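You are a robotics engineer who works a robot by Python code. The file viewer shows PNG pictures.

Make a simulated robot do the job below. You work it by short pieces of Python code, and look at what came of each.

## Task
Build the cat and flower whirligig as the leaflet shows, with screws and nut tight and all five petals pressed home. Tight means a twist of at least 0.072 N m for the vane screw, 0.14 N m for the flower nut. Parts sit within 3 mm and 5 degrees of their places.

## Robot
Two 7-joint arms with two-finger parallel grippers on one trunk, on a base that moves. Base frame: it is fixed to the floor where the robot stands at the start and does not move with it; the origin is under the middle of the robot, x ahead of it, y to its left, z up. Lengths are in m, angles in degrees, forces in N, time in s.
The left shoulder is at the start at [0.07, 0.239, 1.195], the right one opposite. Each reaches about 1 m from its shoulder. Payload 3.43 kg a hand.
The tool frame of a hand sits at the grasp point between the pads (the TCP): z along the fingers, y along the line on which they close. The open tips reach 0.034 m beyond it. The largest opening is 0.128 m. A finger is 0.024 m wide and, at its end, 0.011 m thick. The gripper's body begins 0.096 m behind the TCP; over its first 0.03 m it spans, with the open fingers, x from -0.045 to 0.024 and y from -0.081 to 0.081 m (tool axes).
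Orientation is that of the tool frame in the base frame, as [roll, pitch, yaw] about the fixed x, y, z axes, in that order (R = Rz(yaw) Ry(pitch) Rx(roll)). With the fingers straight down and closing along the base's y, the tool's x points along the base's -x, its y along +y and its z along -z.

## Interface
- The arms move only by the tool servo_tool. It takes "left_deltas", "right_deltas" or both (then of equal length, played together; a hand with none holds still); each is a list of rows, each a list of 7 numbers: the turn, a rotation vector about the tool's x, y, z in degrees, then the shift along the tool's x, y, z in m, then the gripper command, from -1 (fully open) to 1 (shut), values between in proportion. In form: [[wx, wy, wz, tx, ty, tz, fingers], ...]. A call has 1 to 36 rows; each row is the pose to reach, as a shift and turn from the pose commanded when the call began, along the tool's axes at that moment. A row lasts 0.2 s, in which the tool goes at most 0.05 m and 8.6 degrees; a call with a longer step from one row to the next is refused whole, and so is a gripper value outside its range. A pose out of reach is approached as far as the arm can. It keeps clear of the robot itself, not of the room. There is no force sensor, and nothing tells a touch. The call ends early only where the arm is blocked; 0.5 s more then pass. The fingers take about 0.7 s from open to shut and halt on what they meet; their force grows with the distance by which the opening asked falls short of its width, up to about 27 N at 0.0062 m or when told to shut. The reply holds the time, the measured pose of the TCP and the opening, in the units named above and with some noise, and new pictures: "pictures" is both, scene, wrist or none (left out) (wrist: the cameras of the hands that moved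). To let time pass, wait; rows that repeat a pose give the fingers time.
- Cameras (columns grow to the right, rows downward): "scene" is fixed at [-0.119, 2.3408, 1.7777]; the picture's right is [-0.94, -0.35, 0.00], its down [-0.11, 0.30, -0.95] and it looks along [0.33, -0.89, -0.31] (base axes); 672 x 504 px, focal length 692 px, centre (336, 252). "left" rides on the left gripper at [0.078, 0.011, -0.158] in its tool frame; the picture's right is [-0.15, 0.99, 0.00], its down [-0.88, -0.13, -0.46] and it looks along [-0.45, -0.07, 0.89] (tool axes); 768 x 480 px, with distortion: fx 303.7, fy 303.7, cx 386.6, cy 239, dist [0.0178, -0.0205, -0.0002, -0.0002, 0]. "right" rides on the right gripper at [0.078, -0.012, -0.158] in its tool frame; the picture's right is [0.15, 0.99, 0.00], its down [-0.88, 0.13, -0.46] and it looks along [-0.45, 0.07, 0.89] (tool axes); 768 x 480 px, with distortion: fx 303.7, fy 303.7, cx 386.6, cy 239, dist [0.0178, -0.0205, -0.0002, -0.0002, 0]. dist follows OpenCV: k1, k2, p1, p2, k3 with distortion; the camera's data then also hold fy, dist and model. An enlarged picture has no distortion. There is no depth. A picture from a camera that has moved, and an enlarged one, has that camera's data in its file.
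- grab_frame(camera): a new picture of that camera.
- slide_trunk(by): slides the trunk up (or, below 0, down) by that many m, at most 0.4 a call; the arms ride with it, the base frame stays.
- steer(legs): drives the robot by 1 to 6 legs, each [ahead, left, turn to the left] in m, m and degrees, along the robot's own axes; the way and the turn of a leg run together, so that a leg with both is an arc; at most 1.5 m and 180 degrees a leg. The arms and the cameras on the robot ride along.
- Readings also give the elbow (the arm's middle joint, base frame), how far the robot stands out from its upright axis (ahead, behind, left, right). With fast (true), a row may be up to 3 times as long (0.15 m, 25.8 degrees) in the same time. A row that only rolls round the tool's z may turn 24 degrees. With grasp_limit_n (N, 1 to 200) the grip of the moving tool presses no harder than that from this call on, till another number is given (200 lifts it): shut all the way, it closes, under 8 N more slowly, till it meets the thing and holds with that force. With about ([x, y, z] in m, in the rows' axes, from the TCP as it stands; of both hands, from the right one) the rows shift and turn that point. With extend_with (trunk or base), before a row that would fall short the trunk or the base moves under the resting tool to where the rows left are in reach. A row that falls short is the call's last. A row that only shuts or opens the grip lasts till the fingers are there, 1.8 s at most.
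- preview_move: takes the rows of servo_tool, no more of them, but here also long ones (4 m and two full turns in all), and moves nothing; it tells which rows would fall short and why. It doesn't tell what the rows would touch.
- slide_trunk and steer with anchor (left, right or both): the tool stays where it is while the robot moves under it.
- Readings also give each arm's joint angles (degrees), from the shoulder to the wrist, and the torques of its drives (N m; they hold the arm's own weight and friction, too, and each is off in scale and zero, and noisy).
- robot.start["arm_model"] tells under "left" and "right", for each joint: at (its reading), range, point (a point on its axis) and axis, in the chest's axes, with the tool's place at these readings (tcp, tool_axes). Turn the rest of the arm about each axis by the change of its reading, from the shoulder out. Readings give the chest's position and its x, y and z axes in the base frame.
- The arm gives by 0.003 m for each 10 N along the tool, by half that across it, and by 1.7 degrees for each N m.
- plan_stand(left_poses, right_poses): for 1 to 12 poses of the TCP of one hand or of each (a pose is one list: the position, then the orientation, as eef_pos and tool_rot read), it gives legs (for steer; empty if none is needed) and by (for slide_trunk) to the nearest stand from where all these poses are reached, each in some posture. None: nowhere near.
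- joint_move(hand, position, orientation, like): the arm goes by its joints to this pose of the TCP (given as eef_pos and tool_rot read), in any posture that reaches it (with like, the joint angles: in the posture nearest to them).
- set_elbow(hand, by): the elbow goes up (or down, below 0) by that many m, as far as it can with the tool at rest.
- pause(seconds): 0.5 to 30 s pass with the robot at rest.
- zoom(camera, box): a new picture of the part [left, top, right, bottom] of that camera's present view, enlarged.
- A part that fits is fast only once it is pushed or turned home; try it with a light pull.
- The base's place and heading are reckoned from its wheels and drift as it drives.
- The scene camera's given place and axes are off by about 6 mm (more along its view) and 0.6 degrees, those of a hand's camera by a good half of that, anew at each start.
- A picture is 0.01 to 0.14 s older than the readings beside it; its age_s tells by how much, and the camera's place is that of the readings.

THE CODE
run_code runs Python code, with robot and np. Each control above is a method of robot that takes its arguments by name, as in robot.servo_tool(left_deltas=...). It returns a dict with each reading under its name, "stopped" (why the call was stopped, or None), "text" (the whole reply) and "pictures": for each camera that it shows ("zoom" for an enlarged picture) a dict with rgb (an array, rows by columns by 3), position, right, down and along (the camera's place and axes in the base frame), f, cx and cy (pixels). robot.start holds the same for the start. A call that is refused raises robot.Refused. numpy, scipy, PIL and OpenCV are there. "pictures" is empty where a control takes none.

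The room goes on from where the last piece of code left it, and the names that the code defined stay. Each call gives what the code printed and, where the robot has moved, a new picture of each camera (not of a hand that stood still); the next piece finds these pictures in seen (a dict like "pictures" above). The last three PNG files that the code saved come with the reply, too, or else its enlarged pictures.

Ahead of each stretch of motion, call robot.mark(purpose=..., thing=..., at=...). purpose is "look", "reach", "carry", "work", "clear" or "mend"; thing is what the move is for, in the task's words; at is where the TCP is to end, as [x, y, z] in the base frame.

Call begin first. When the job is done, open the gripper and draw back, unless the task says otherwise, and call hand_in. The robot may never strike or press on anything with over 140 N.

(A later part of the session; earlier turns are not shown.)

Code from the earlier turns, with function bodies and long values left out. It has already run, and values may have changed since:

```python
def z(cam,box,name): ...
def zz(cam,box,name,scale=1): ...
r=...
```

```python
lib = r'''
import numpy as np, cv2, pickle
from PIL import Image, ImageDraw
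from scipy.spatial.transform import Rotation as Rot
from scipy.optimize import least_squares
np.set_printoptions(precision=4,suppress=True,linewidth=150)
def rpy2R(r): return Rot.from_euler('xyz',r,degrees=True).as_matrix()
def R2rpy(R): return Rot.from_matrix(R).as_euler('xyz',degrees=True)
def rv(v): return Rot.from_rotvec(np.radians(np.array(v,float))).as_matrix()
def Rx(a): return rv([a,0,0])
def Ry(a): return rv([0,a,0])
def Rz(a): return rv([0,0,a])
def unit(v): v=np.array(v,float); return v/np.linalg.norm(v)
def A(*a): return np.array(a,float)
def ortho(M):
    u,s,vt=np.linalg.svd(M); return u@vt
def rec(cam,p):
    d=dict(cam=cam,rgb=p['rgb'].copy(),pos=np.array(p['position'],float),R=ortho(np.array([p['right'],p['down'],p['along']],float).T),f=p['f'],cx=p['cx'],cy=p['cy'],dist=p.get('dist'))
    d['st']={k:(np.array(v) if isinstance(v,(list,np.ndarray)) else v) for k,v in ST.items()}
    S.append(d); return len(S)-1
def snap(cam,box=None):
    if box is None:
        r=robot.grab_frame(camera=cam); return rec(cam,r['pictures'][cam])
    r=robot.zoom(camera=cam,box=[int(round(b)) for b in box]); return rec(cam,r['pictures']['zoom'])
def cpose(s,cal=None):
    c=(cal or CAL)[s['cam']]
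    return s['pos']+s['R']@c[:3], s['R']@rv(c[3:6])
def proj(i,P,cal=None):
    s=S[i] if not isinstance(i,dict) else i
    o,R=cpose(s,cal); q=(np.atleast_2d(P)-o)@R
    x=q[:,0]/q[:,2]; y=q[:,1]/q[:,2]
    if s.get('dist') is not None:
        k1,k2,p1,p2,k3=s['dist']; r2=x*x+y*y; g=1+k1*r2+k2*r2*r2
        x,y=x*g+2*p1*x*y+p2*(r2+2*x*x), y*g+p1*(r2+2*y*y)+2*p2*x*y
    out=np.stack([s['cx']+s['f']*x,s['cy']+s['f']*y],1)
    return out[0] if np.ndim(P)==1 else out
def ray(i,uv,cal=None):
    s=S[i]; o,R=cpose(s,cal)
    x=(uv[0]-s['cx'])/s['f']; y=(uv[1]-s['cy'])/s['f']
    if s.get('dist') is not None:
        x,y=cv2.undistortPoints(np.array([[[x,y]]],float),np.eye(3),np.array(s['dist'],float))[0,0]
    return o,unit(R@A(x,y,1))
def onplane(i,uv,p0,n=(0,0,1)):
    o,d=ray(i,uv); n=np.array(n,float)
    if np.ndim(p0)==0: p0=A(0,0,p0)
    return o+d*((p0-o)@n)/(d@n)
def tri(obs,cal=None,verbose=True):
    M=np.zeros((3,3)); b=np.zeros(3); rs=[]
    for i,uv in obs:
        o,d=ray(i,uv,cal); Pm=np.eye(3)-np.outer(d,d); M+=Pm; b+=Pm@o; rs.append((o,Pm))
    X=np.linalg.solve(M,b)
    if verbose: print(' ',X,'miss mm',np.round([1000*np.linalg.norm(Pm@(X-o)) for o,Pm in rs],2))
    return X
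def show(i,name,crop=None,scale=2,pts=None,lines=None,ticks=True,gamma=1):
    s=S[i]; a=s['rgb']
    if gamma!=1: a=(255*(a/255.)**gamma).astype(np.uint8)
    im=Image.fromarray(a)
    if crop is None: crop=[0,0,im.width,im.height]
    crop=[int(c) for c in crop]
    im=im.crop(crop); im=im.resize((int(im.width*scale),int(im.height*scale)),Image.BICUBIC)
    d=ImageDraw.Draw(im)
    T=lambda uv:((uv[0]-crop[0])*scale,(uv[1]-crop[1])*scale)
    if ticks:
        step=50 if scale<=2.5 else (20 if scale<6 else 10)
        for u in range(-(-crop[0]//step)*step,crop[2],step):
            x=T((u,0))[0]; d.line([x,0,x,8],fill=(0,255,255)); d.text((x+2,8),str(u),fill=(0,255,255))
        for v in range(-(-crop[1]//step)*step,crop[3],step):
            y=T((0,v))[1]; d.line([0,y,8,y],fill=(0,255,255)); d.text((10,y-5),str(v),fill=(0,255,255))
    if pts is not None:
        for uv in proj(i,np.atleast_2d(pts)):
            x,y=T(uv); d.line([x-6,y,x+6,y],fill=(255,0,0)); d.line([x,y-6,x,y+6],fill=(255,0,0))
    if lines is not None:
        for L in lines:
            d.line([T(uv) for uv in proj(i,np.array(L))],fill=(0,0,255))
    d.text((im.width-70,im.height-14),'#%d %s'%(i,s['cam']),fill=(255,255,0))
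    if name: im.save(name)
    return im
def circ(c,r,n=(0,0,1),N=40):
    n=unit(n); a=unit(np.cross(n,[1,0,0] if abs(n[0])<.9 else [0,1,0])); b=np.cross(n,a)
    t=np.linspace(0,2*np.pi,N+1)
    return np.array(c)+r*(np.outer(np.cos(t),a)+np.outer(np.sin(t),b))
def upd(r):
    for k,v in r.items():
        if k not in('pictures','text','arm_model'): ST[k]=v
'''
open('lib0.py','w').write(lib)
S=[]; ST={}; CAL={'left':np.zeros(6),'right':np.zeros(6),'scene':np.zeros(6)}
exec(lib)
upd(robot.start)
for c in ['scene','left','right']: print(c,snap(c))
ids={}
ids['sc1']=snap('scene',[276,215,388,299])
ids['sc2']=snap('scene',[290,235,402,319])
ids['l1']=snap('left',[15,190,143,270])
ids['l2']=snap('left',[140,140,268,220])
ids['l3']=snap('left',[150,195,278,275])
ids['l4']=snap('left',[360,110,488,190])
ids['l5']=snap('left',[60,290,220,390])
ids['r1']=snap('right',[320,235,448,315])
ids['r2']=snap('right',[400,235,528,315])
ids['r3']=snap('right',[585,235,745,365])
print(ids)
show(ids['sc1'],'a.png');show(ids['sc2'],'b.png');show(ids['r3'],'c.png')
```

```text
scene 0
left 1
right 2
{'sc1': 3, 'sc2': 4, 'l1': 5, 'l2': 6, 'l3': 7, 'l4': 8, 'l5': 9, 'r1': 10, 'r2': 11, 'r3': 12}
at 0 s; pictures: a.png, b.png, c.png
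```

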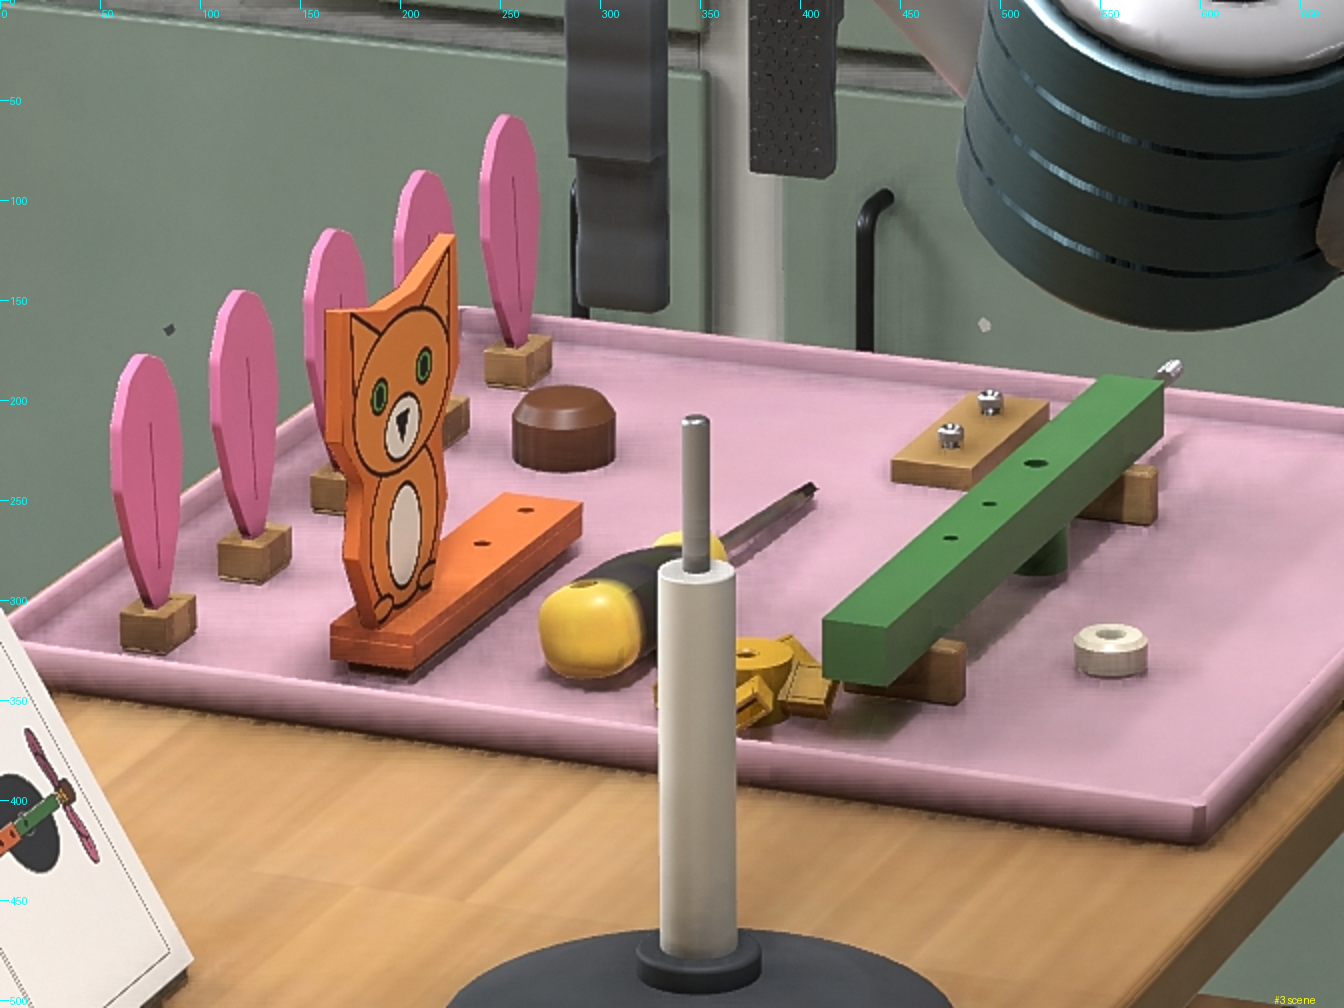

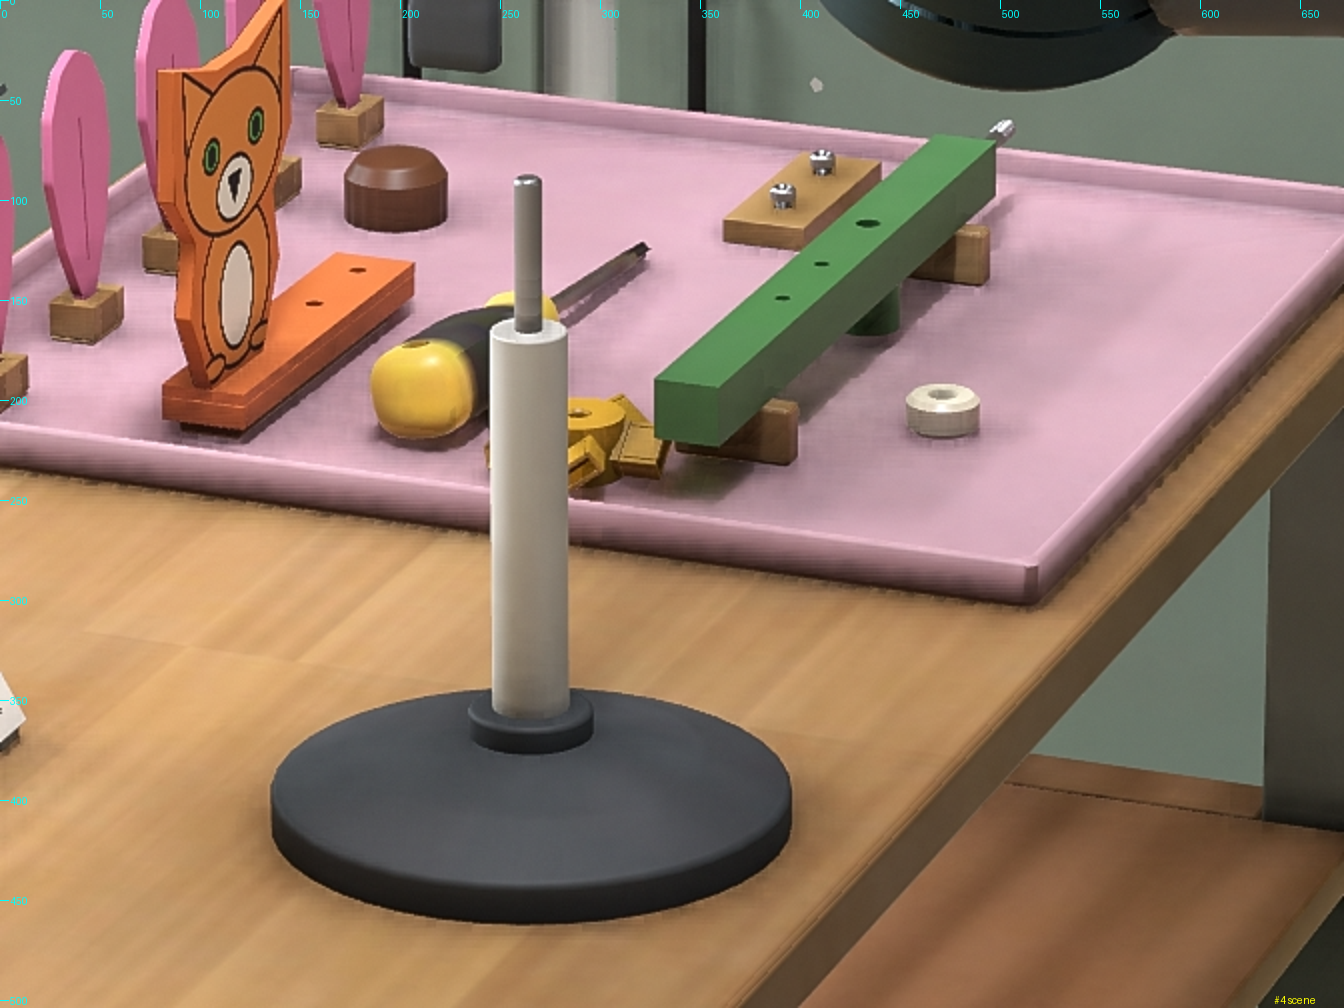

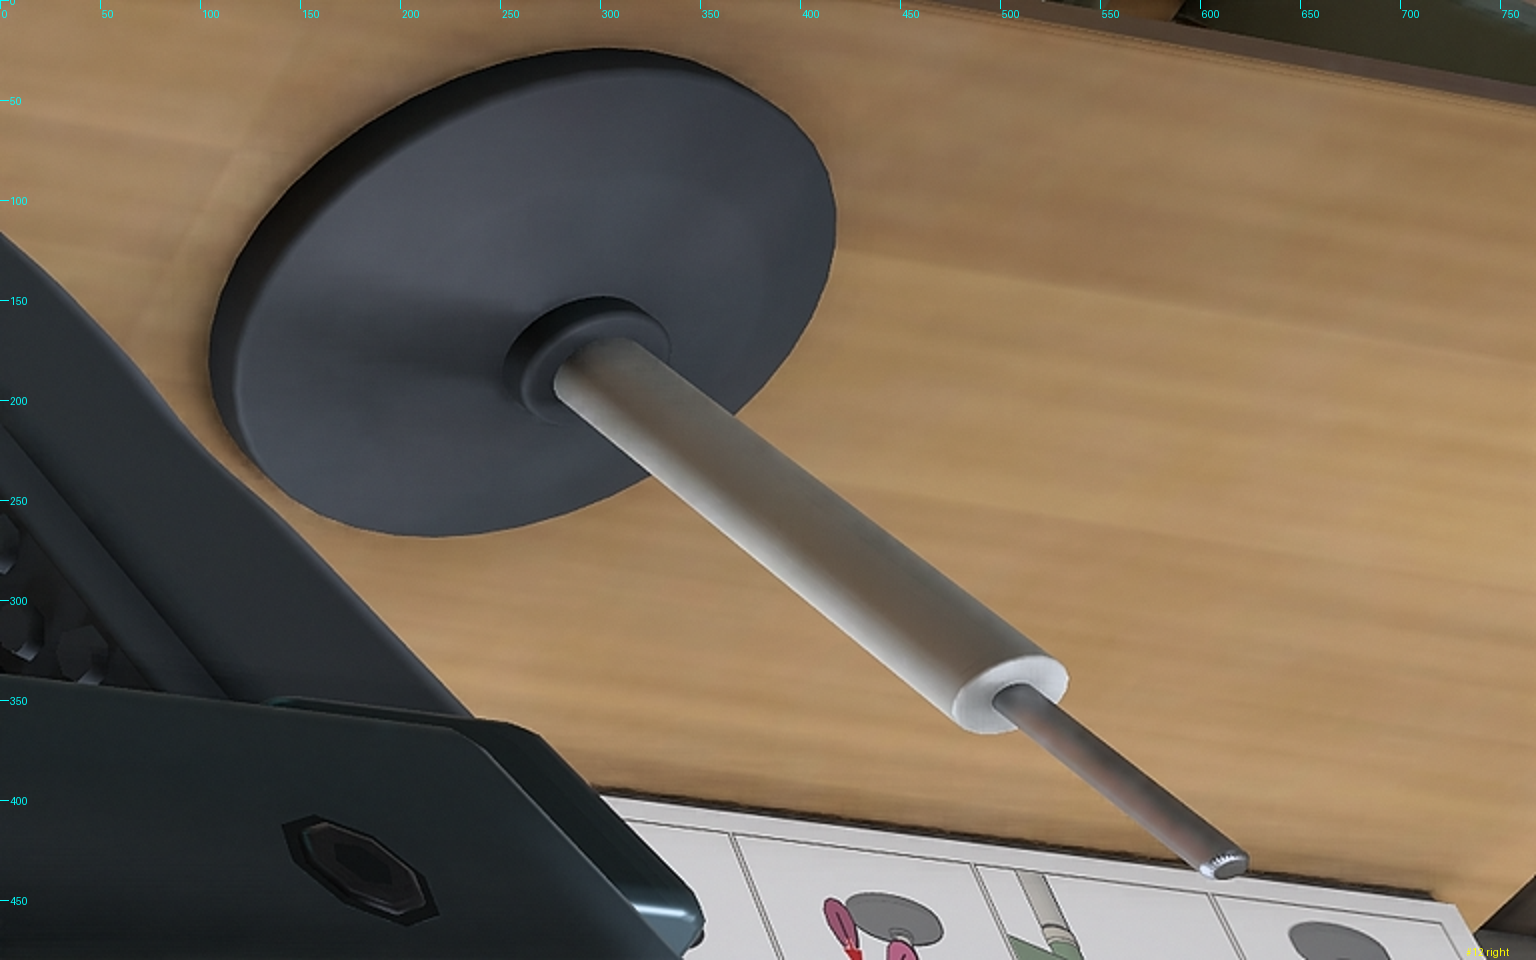

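```python
show(5,'a.png');show(6,'b.png');show(7,'c.png')
```

```text
at 0 s; pictures: a.png, b.png, c.png
```

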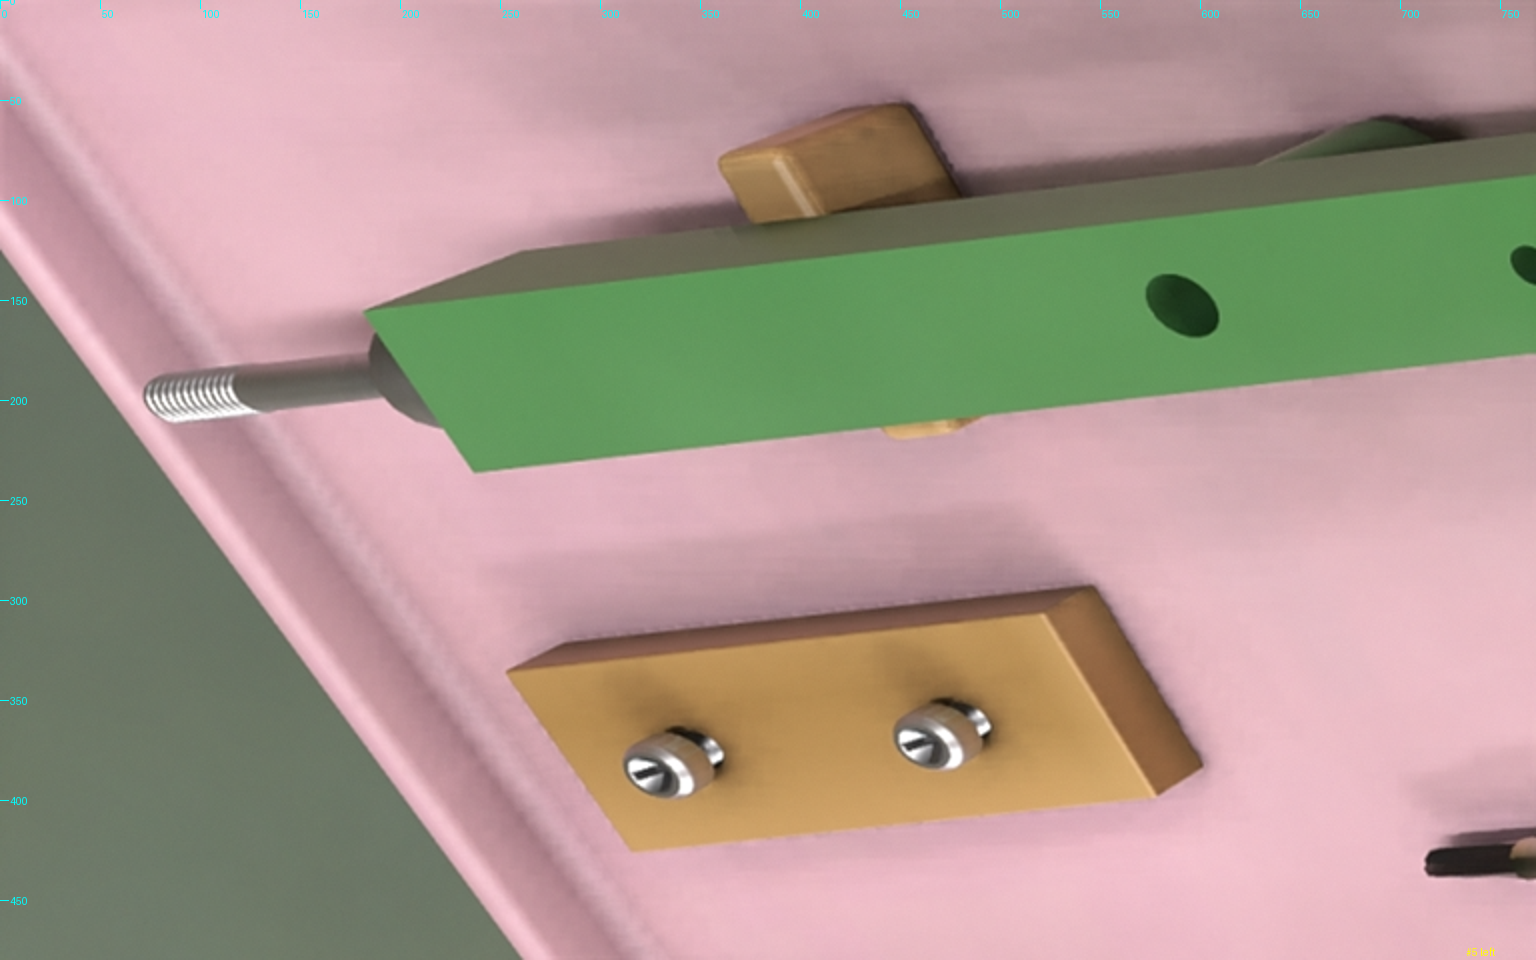

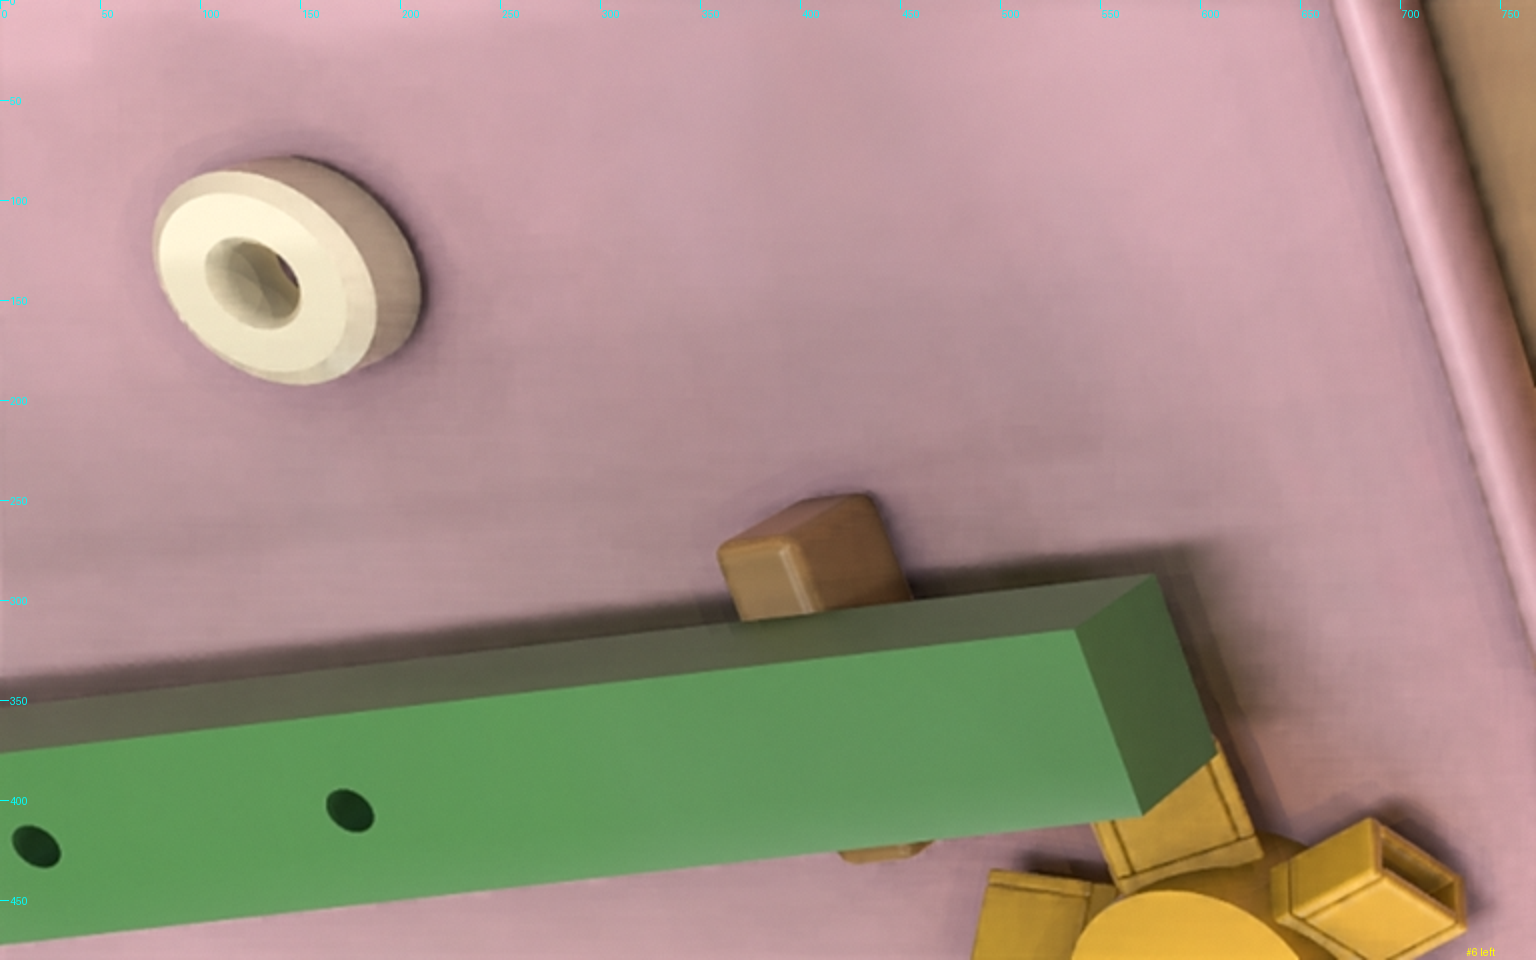

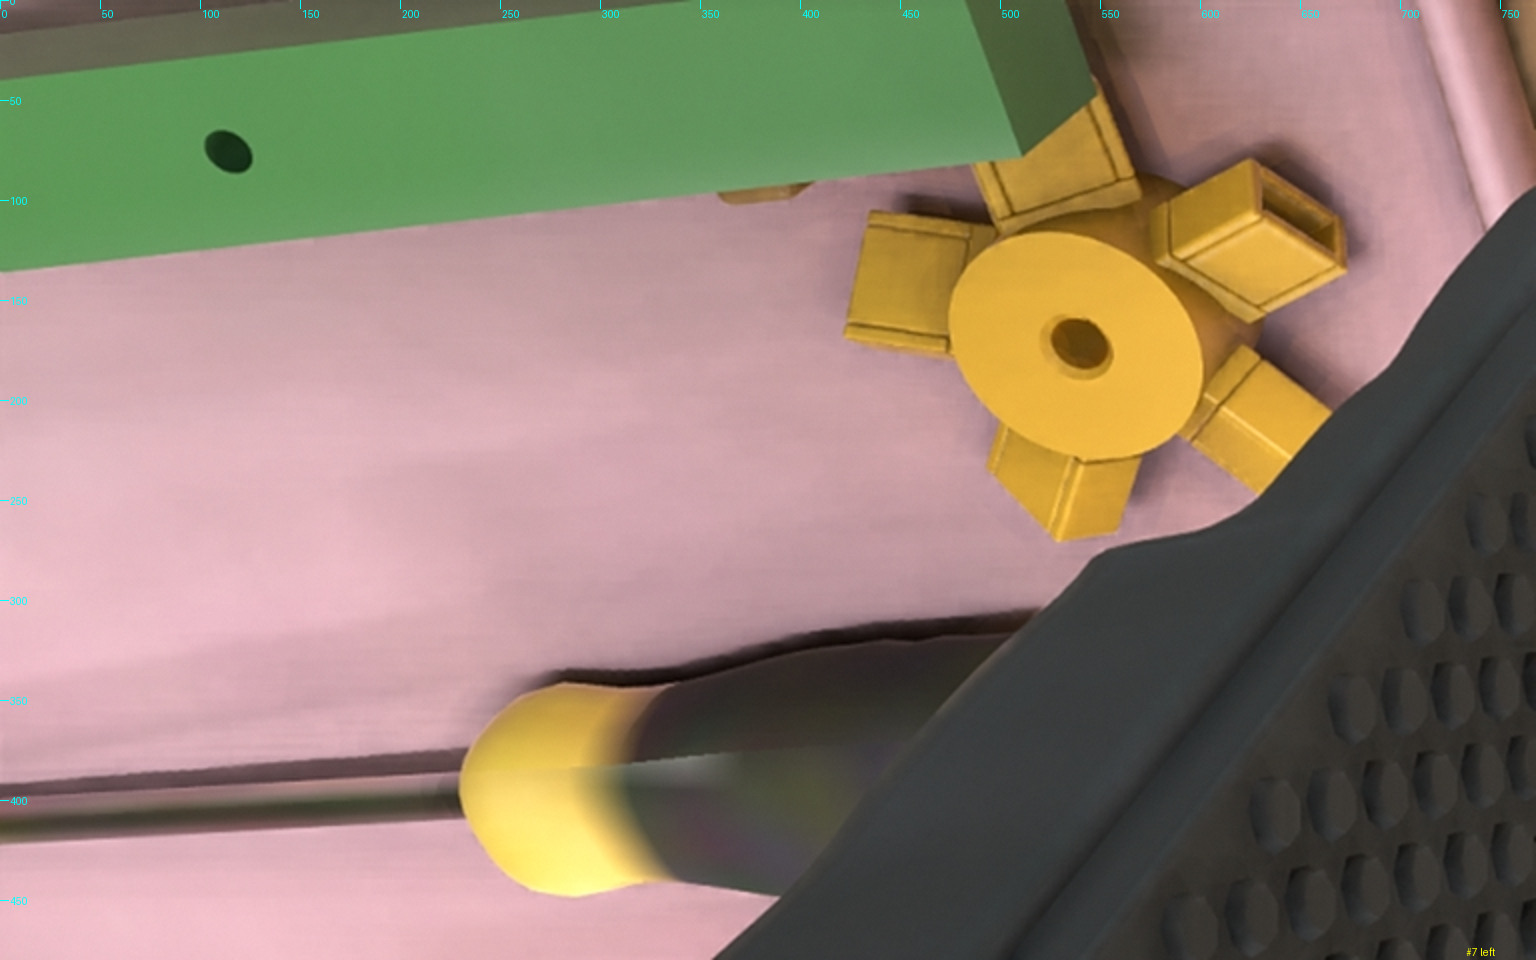

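```python
show(10,'a.png');show(11,'b.png');show(8,'c.png')
```

```text
at 0 s; pictures: a.png, b.png, c.png
```

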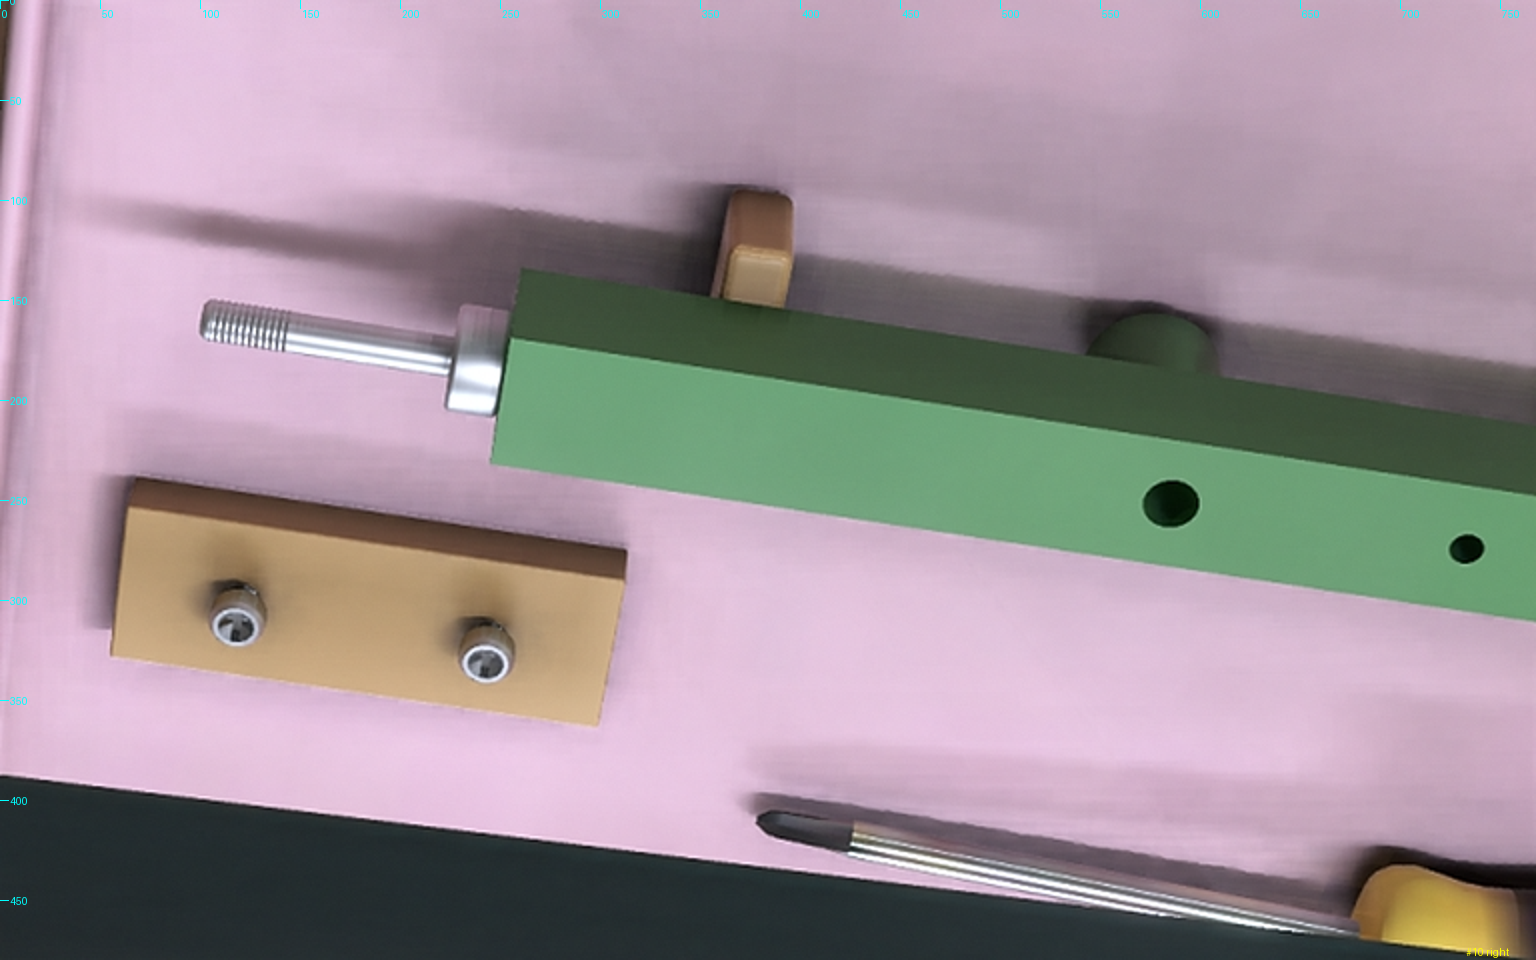

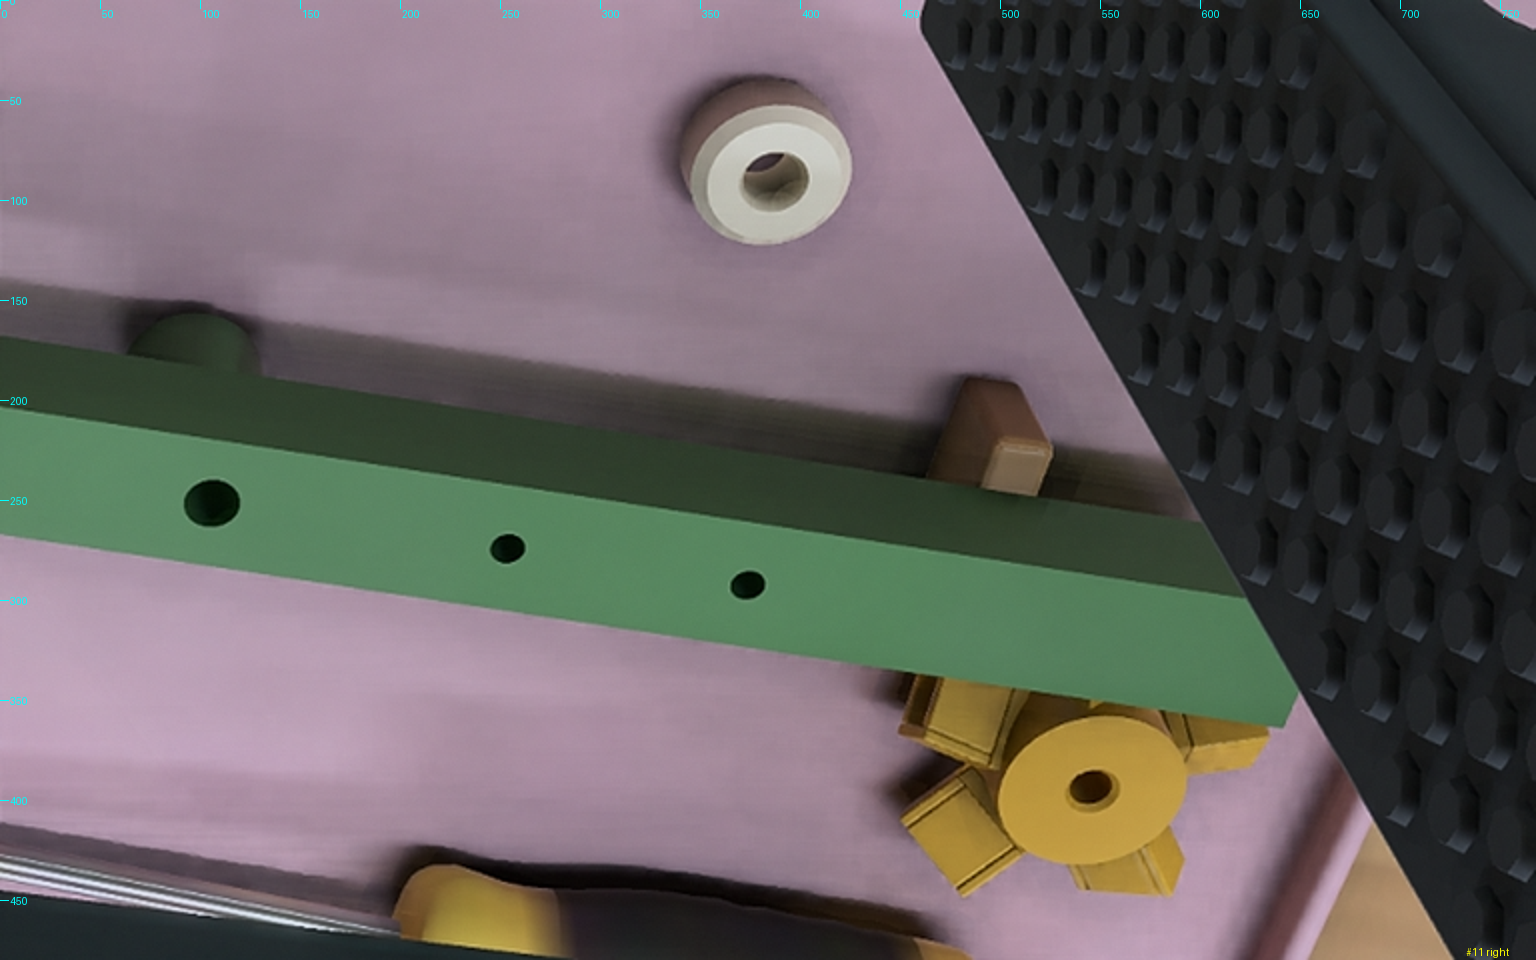

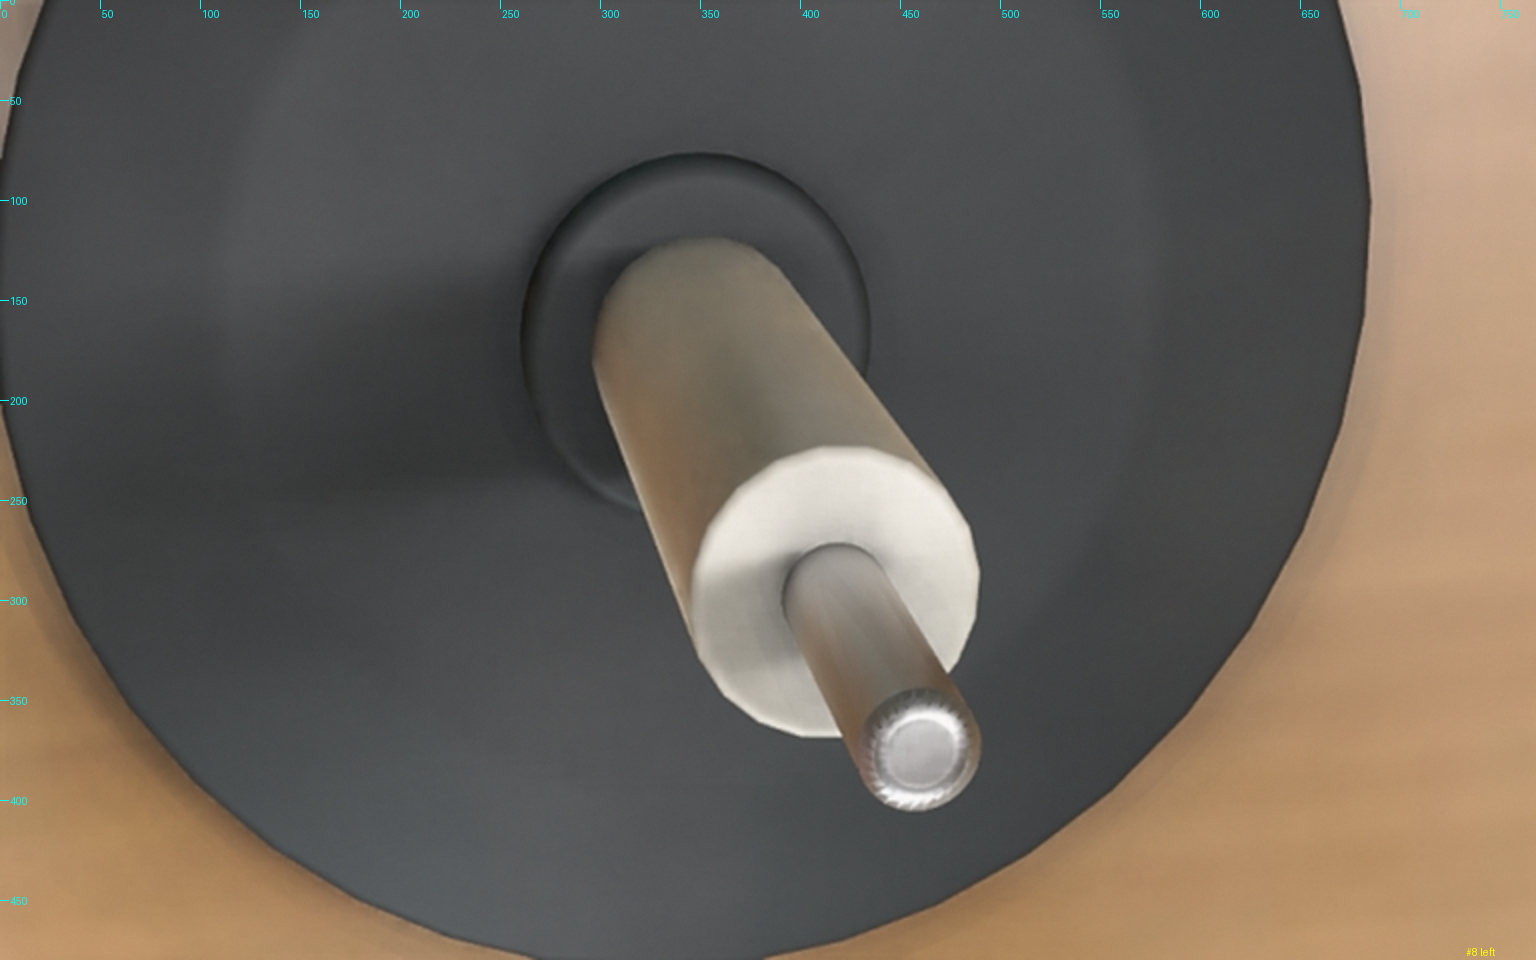

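```python
OBS={}
def ob(name,*l,sc=2,off=(0,0)):
    for i,u,v in l: OBS.setdefault(name,[]).append((i,(u/sc+off[0],v/sc+off[1])))
ob('pin',(3,696,418),(8,922,751),(12,1228,869))
ob('post',(3,697,571),(8,836,592),(12,1011,694))
ob('bh0',(3,1036,463),(5,1182,305),(10,1171,503))
ob('bh1',(3,989,504),(6,36,846),(11,507,548))
ob('bh2',(3,950,538),(6,350,810),(11,747,584))
ob('spacer',(3,1110,634),(6,253,282),(11,774,181))
ob('hub',(3,747,654),(7,1077,345),(11,1093,789))
ob('blkA',(3,1049,401),(5,507,672),(10,130,505))
ob('blkB',(3,970,466),(5,1044,613),(10,626,580))
ob('blkC',(3,892,460),(5,1157,797),(10,598,725))
ob('blkD',(5,632,852),(10,111,655))
ob('bFn',(3,1164,380),(5,364,313),(10,511,337))
ob('bFf',(3,1103,375),(5,474,472),(10,491,463))
ob('bTn',(3,887,627),(6,1074,629))
ob('bTf',(3,823,620),(6,1142,816),(11,1284,727))
ob('bTnb',(3,888,686),(6,1155,574))
ob('bFnb',(3,1164,436),(5,522,251),(10,522,268))
ob('s1',(3,990,394),(5,650,776),(10,236,626))
ob('s2',(3,950,428),(5,921,746),(10,486,662))
ob('sdtip',(3,815,486),(5,1425,862),(10,757,820))
for k,v in OBS.items(): print(k,end=''); tri(v)
show(1,'a.png');show(2,'b.png')
```

```text
pin  [0.6485 0.27   1.0521] miss mm [4.48 3.58 1.27]
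post  [0.648  0.2701 1.0068] miss mm [4.72 3.48 1.63]
bh0  [ 0.6835 -0.1537  0.9028] miss mm [6.63 4.19 4.06]
bh1  [ 0.685  -0.1088  0.9026] miss mm [6.58 4.24 3.85]
bh2  [ 0.686  -0.0718  0.9025] miss mm [6.44 4.13 3.72]
spacer  [ 0.6321 -0.0754  0.8753] miss mm [6.7  4.06 3.68]
hub  [0.7301 0.0017 0.8818] miss mm [5.48 3.71 3.28]
blkA  [ 0.7293 -0.3097  0.8713] miss mm [6.93 4.14 5.03]
blkB  [ 0.7318 -0.2303  0.8715] miss mm [6.98 4.09 4.75]
blkC  [ 0.7615 -0.2316  0.8705] miss mm [6.13 4.26 4.47]
blkD  [ 0.7538 -0.3105  0.8737] miss mm [2.43 2.43]
bFn  [ 0.6696 -0.2532  0.9032] miss mm [7.07 4.03 4.79]
bFf  [ 0.6917 -0.2539  0.9025] miss mm [7.1  4.55 4.54]
bTn  [0.6795 0.0146 0.9019] miss mm [4.6 4.6]
bTf  [0.6994 0.016  0.9021] miss mm [5.44 3.78 3.11]
bTnb  [0.6792 0.015  0.8824] miss mm [4.34 4.34]
bFnb  [ 0.6694 -0.2529  0.8833] miss mm [6.89 4.11 4.5 ]
s1  [ 0.745  -0.291   0.8781] miss mm [6.88 4.54 4.87]
s2  [ 0.7463 -0.251   0.8778] miss mm [6.83 4.62 4.68]
sdtip  [ 0.7791 -0.2027  0.8677] miss mm [6.38 4.32 4.26]
at 0 s; pictures: a.png, b.png
```

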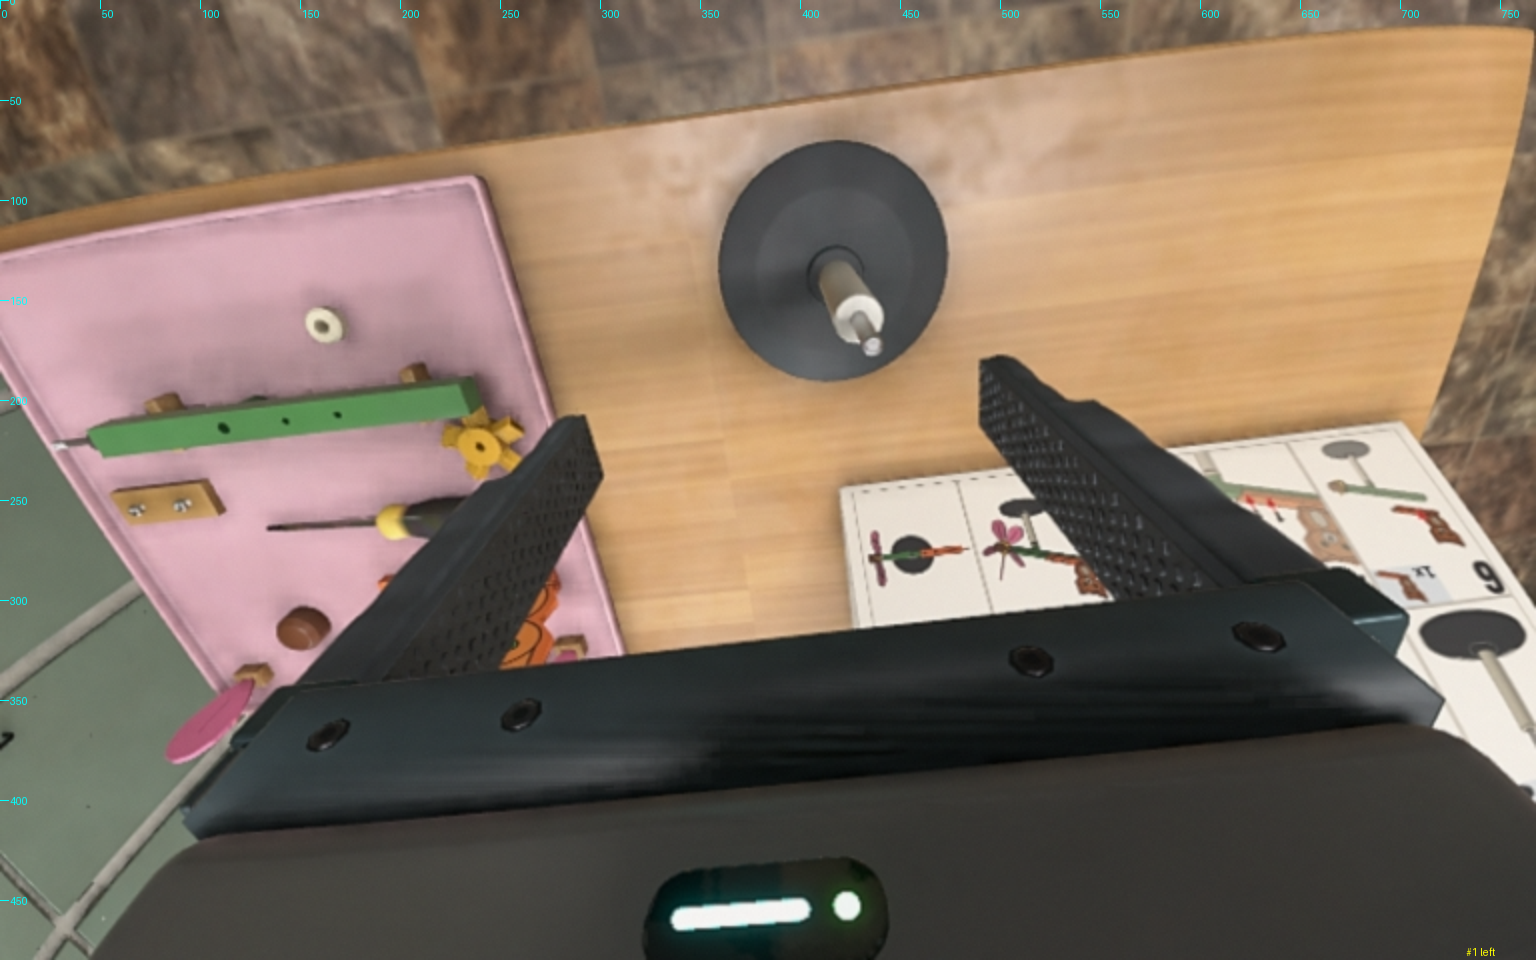

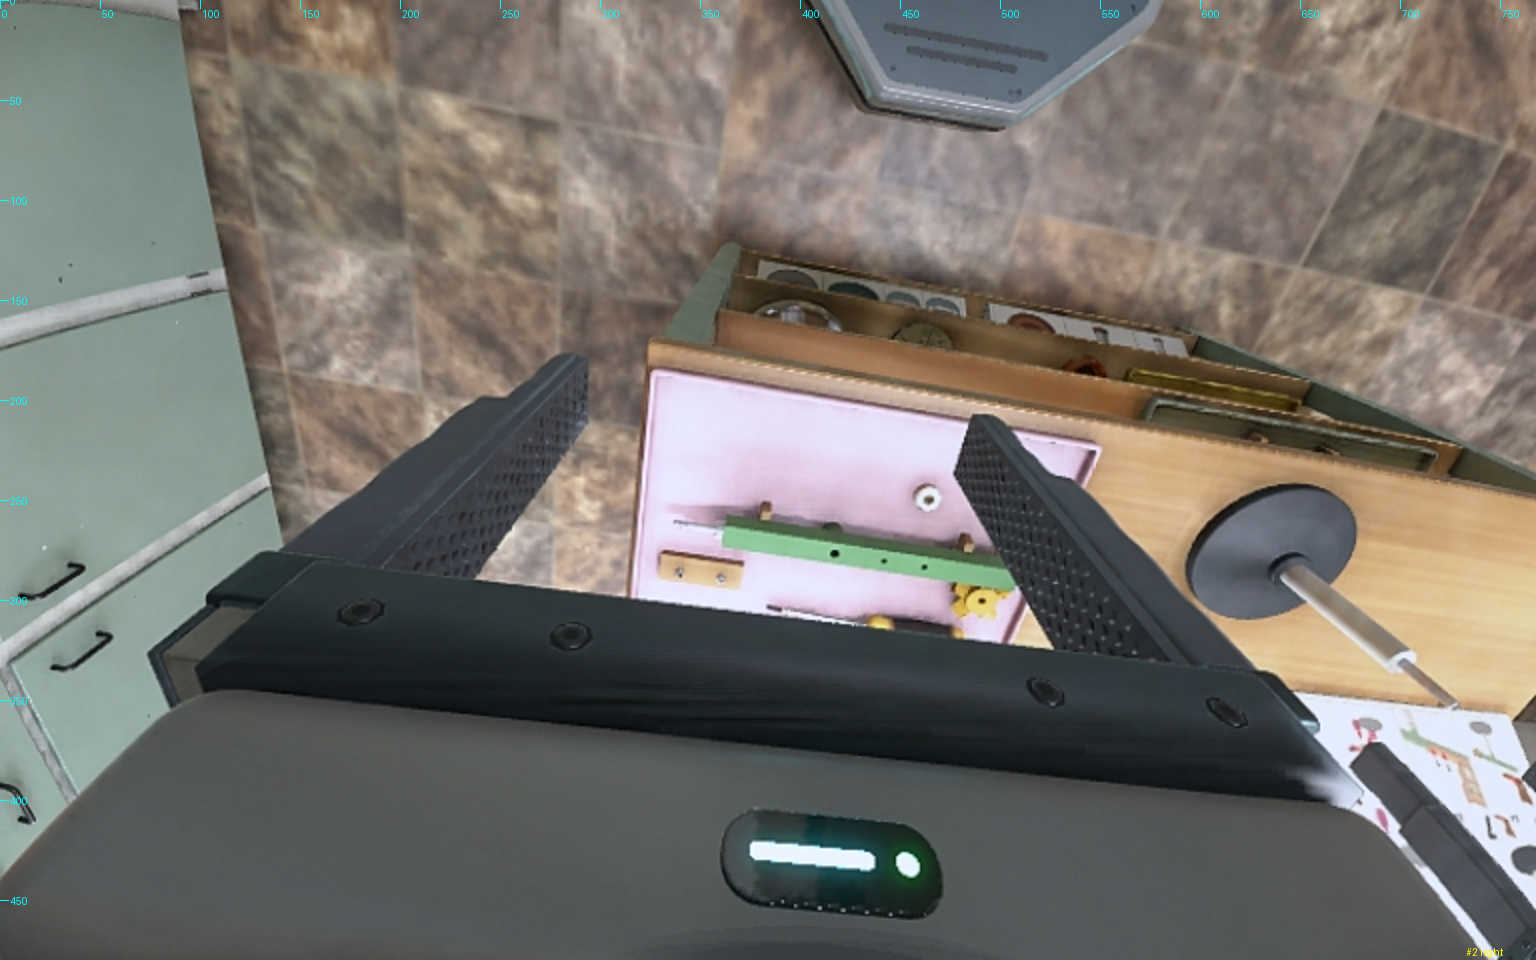

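```python
ids['lf1']=snap('left',[215,195,343,275]); ids['lf2']=snap('left',[460,165,588,245])
ids['rf1']=snap('right',[195,165,323,245]); ids['rf2']=snap('right',[440,195,568,275])
print(ids)
def toolpose(i,h=None):
    s=S[i]; h=h or s['cam']; return np.array(s['st'][h+'_eef_pos']),rpy2R(s['st'][h+'_tool_rot']),s['st'][h+'_finger_gap']
def fingerlines(i,h=None):
    p,R,g=toolpose(i,h); L=[]
    for sy in(-1,1):
        L.append([p+R@A(x,sy*g/2,z) for x,z in[(.012,-.05),(.012,.034),(-.012,.034),(-.012,-.05)]])
    return L
def side(ims,name):
    W=sum(i.width for i in ims); H=max(i.height for i in ims); o=Image.new('RGB',(W,H)); x=0
    for i in ims: o.paste(i,(x,0)); x+=i.width
    o.save(name)
def stack(ims,name):
    W=max(i.width for i in ims); H=sum(i.height for i in ims); o=Image.new('RGB',(W,H)); y=0
    for i in ims: o.paste(i,(0,y)); y+=i.height
    o.save(name)
show(13,'a.png',lines=fingerlines(13),gamma=.6);show(14,'b.png',lines=fingerlines(14),gamma=.6);show(15,'c.png',lines=fingerlines(15),gamma=.6)
```

```text
{'sc1': 3, 'sc2': 4, 'l1': 5, 'l2': 6, 'l3': 7, 'l4': 8, 'l5': 9, 'r1': 10, 'r2': 11, 'r3': 12, 'lf1': 13, 'lf2': 14, 'rf1': 15, 'rf2': 16}
at 0 s; pictures: a.png, b.png, c.png
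```

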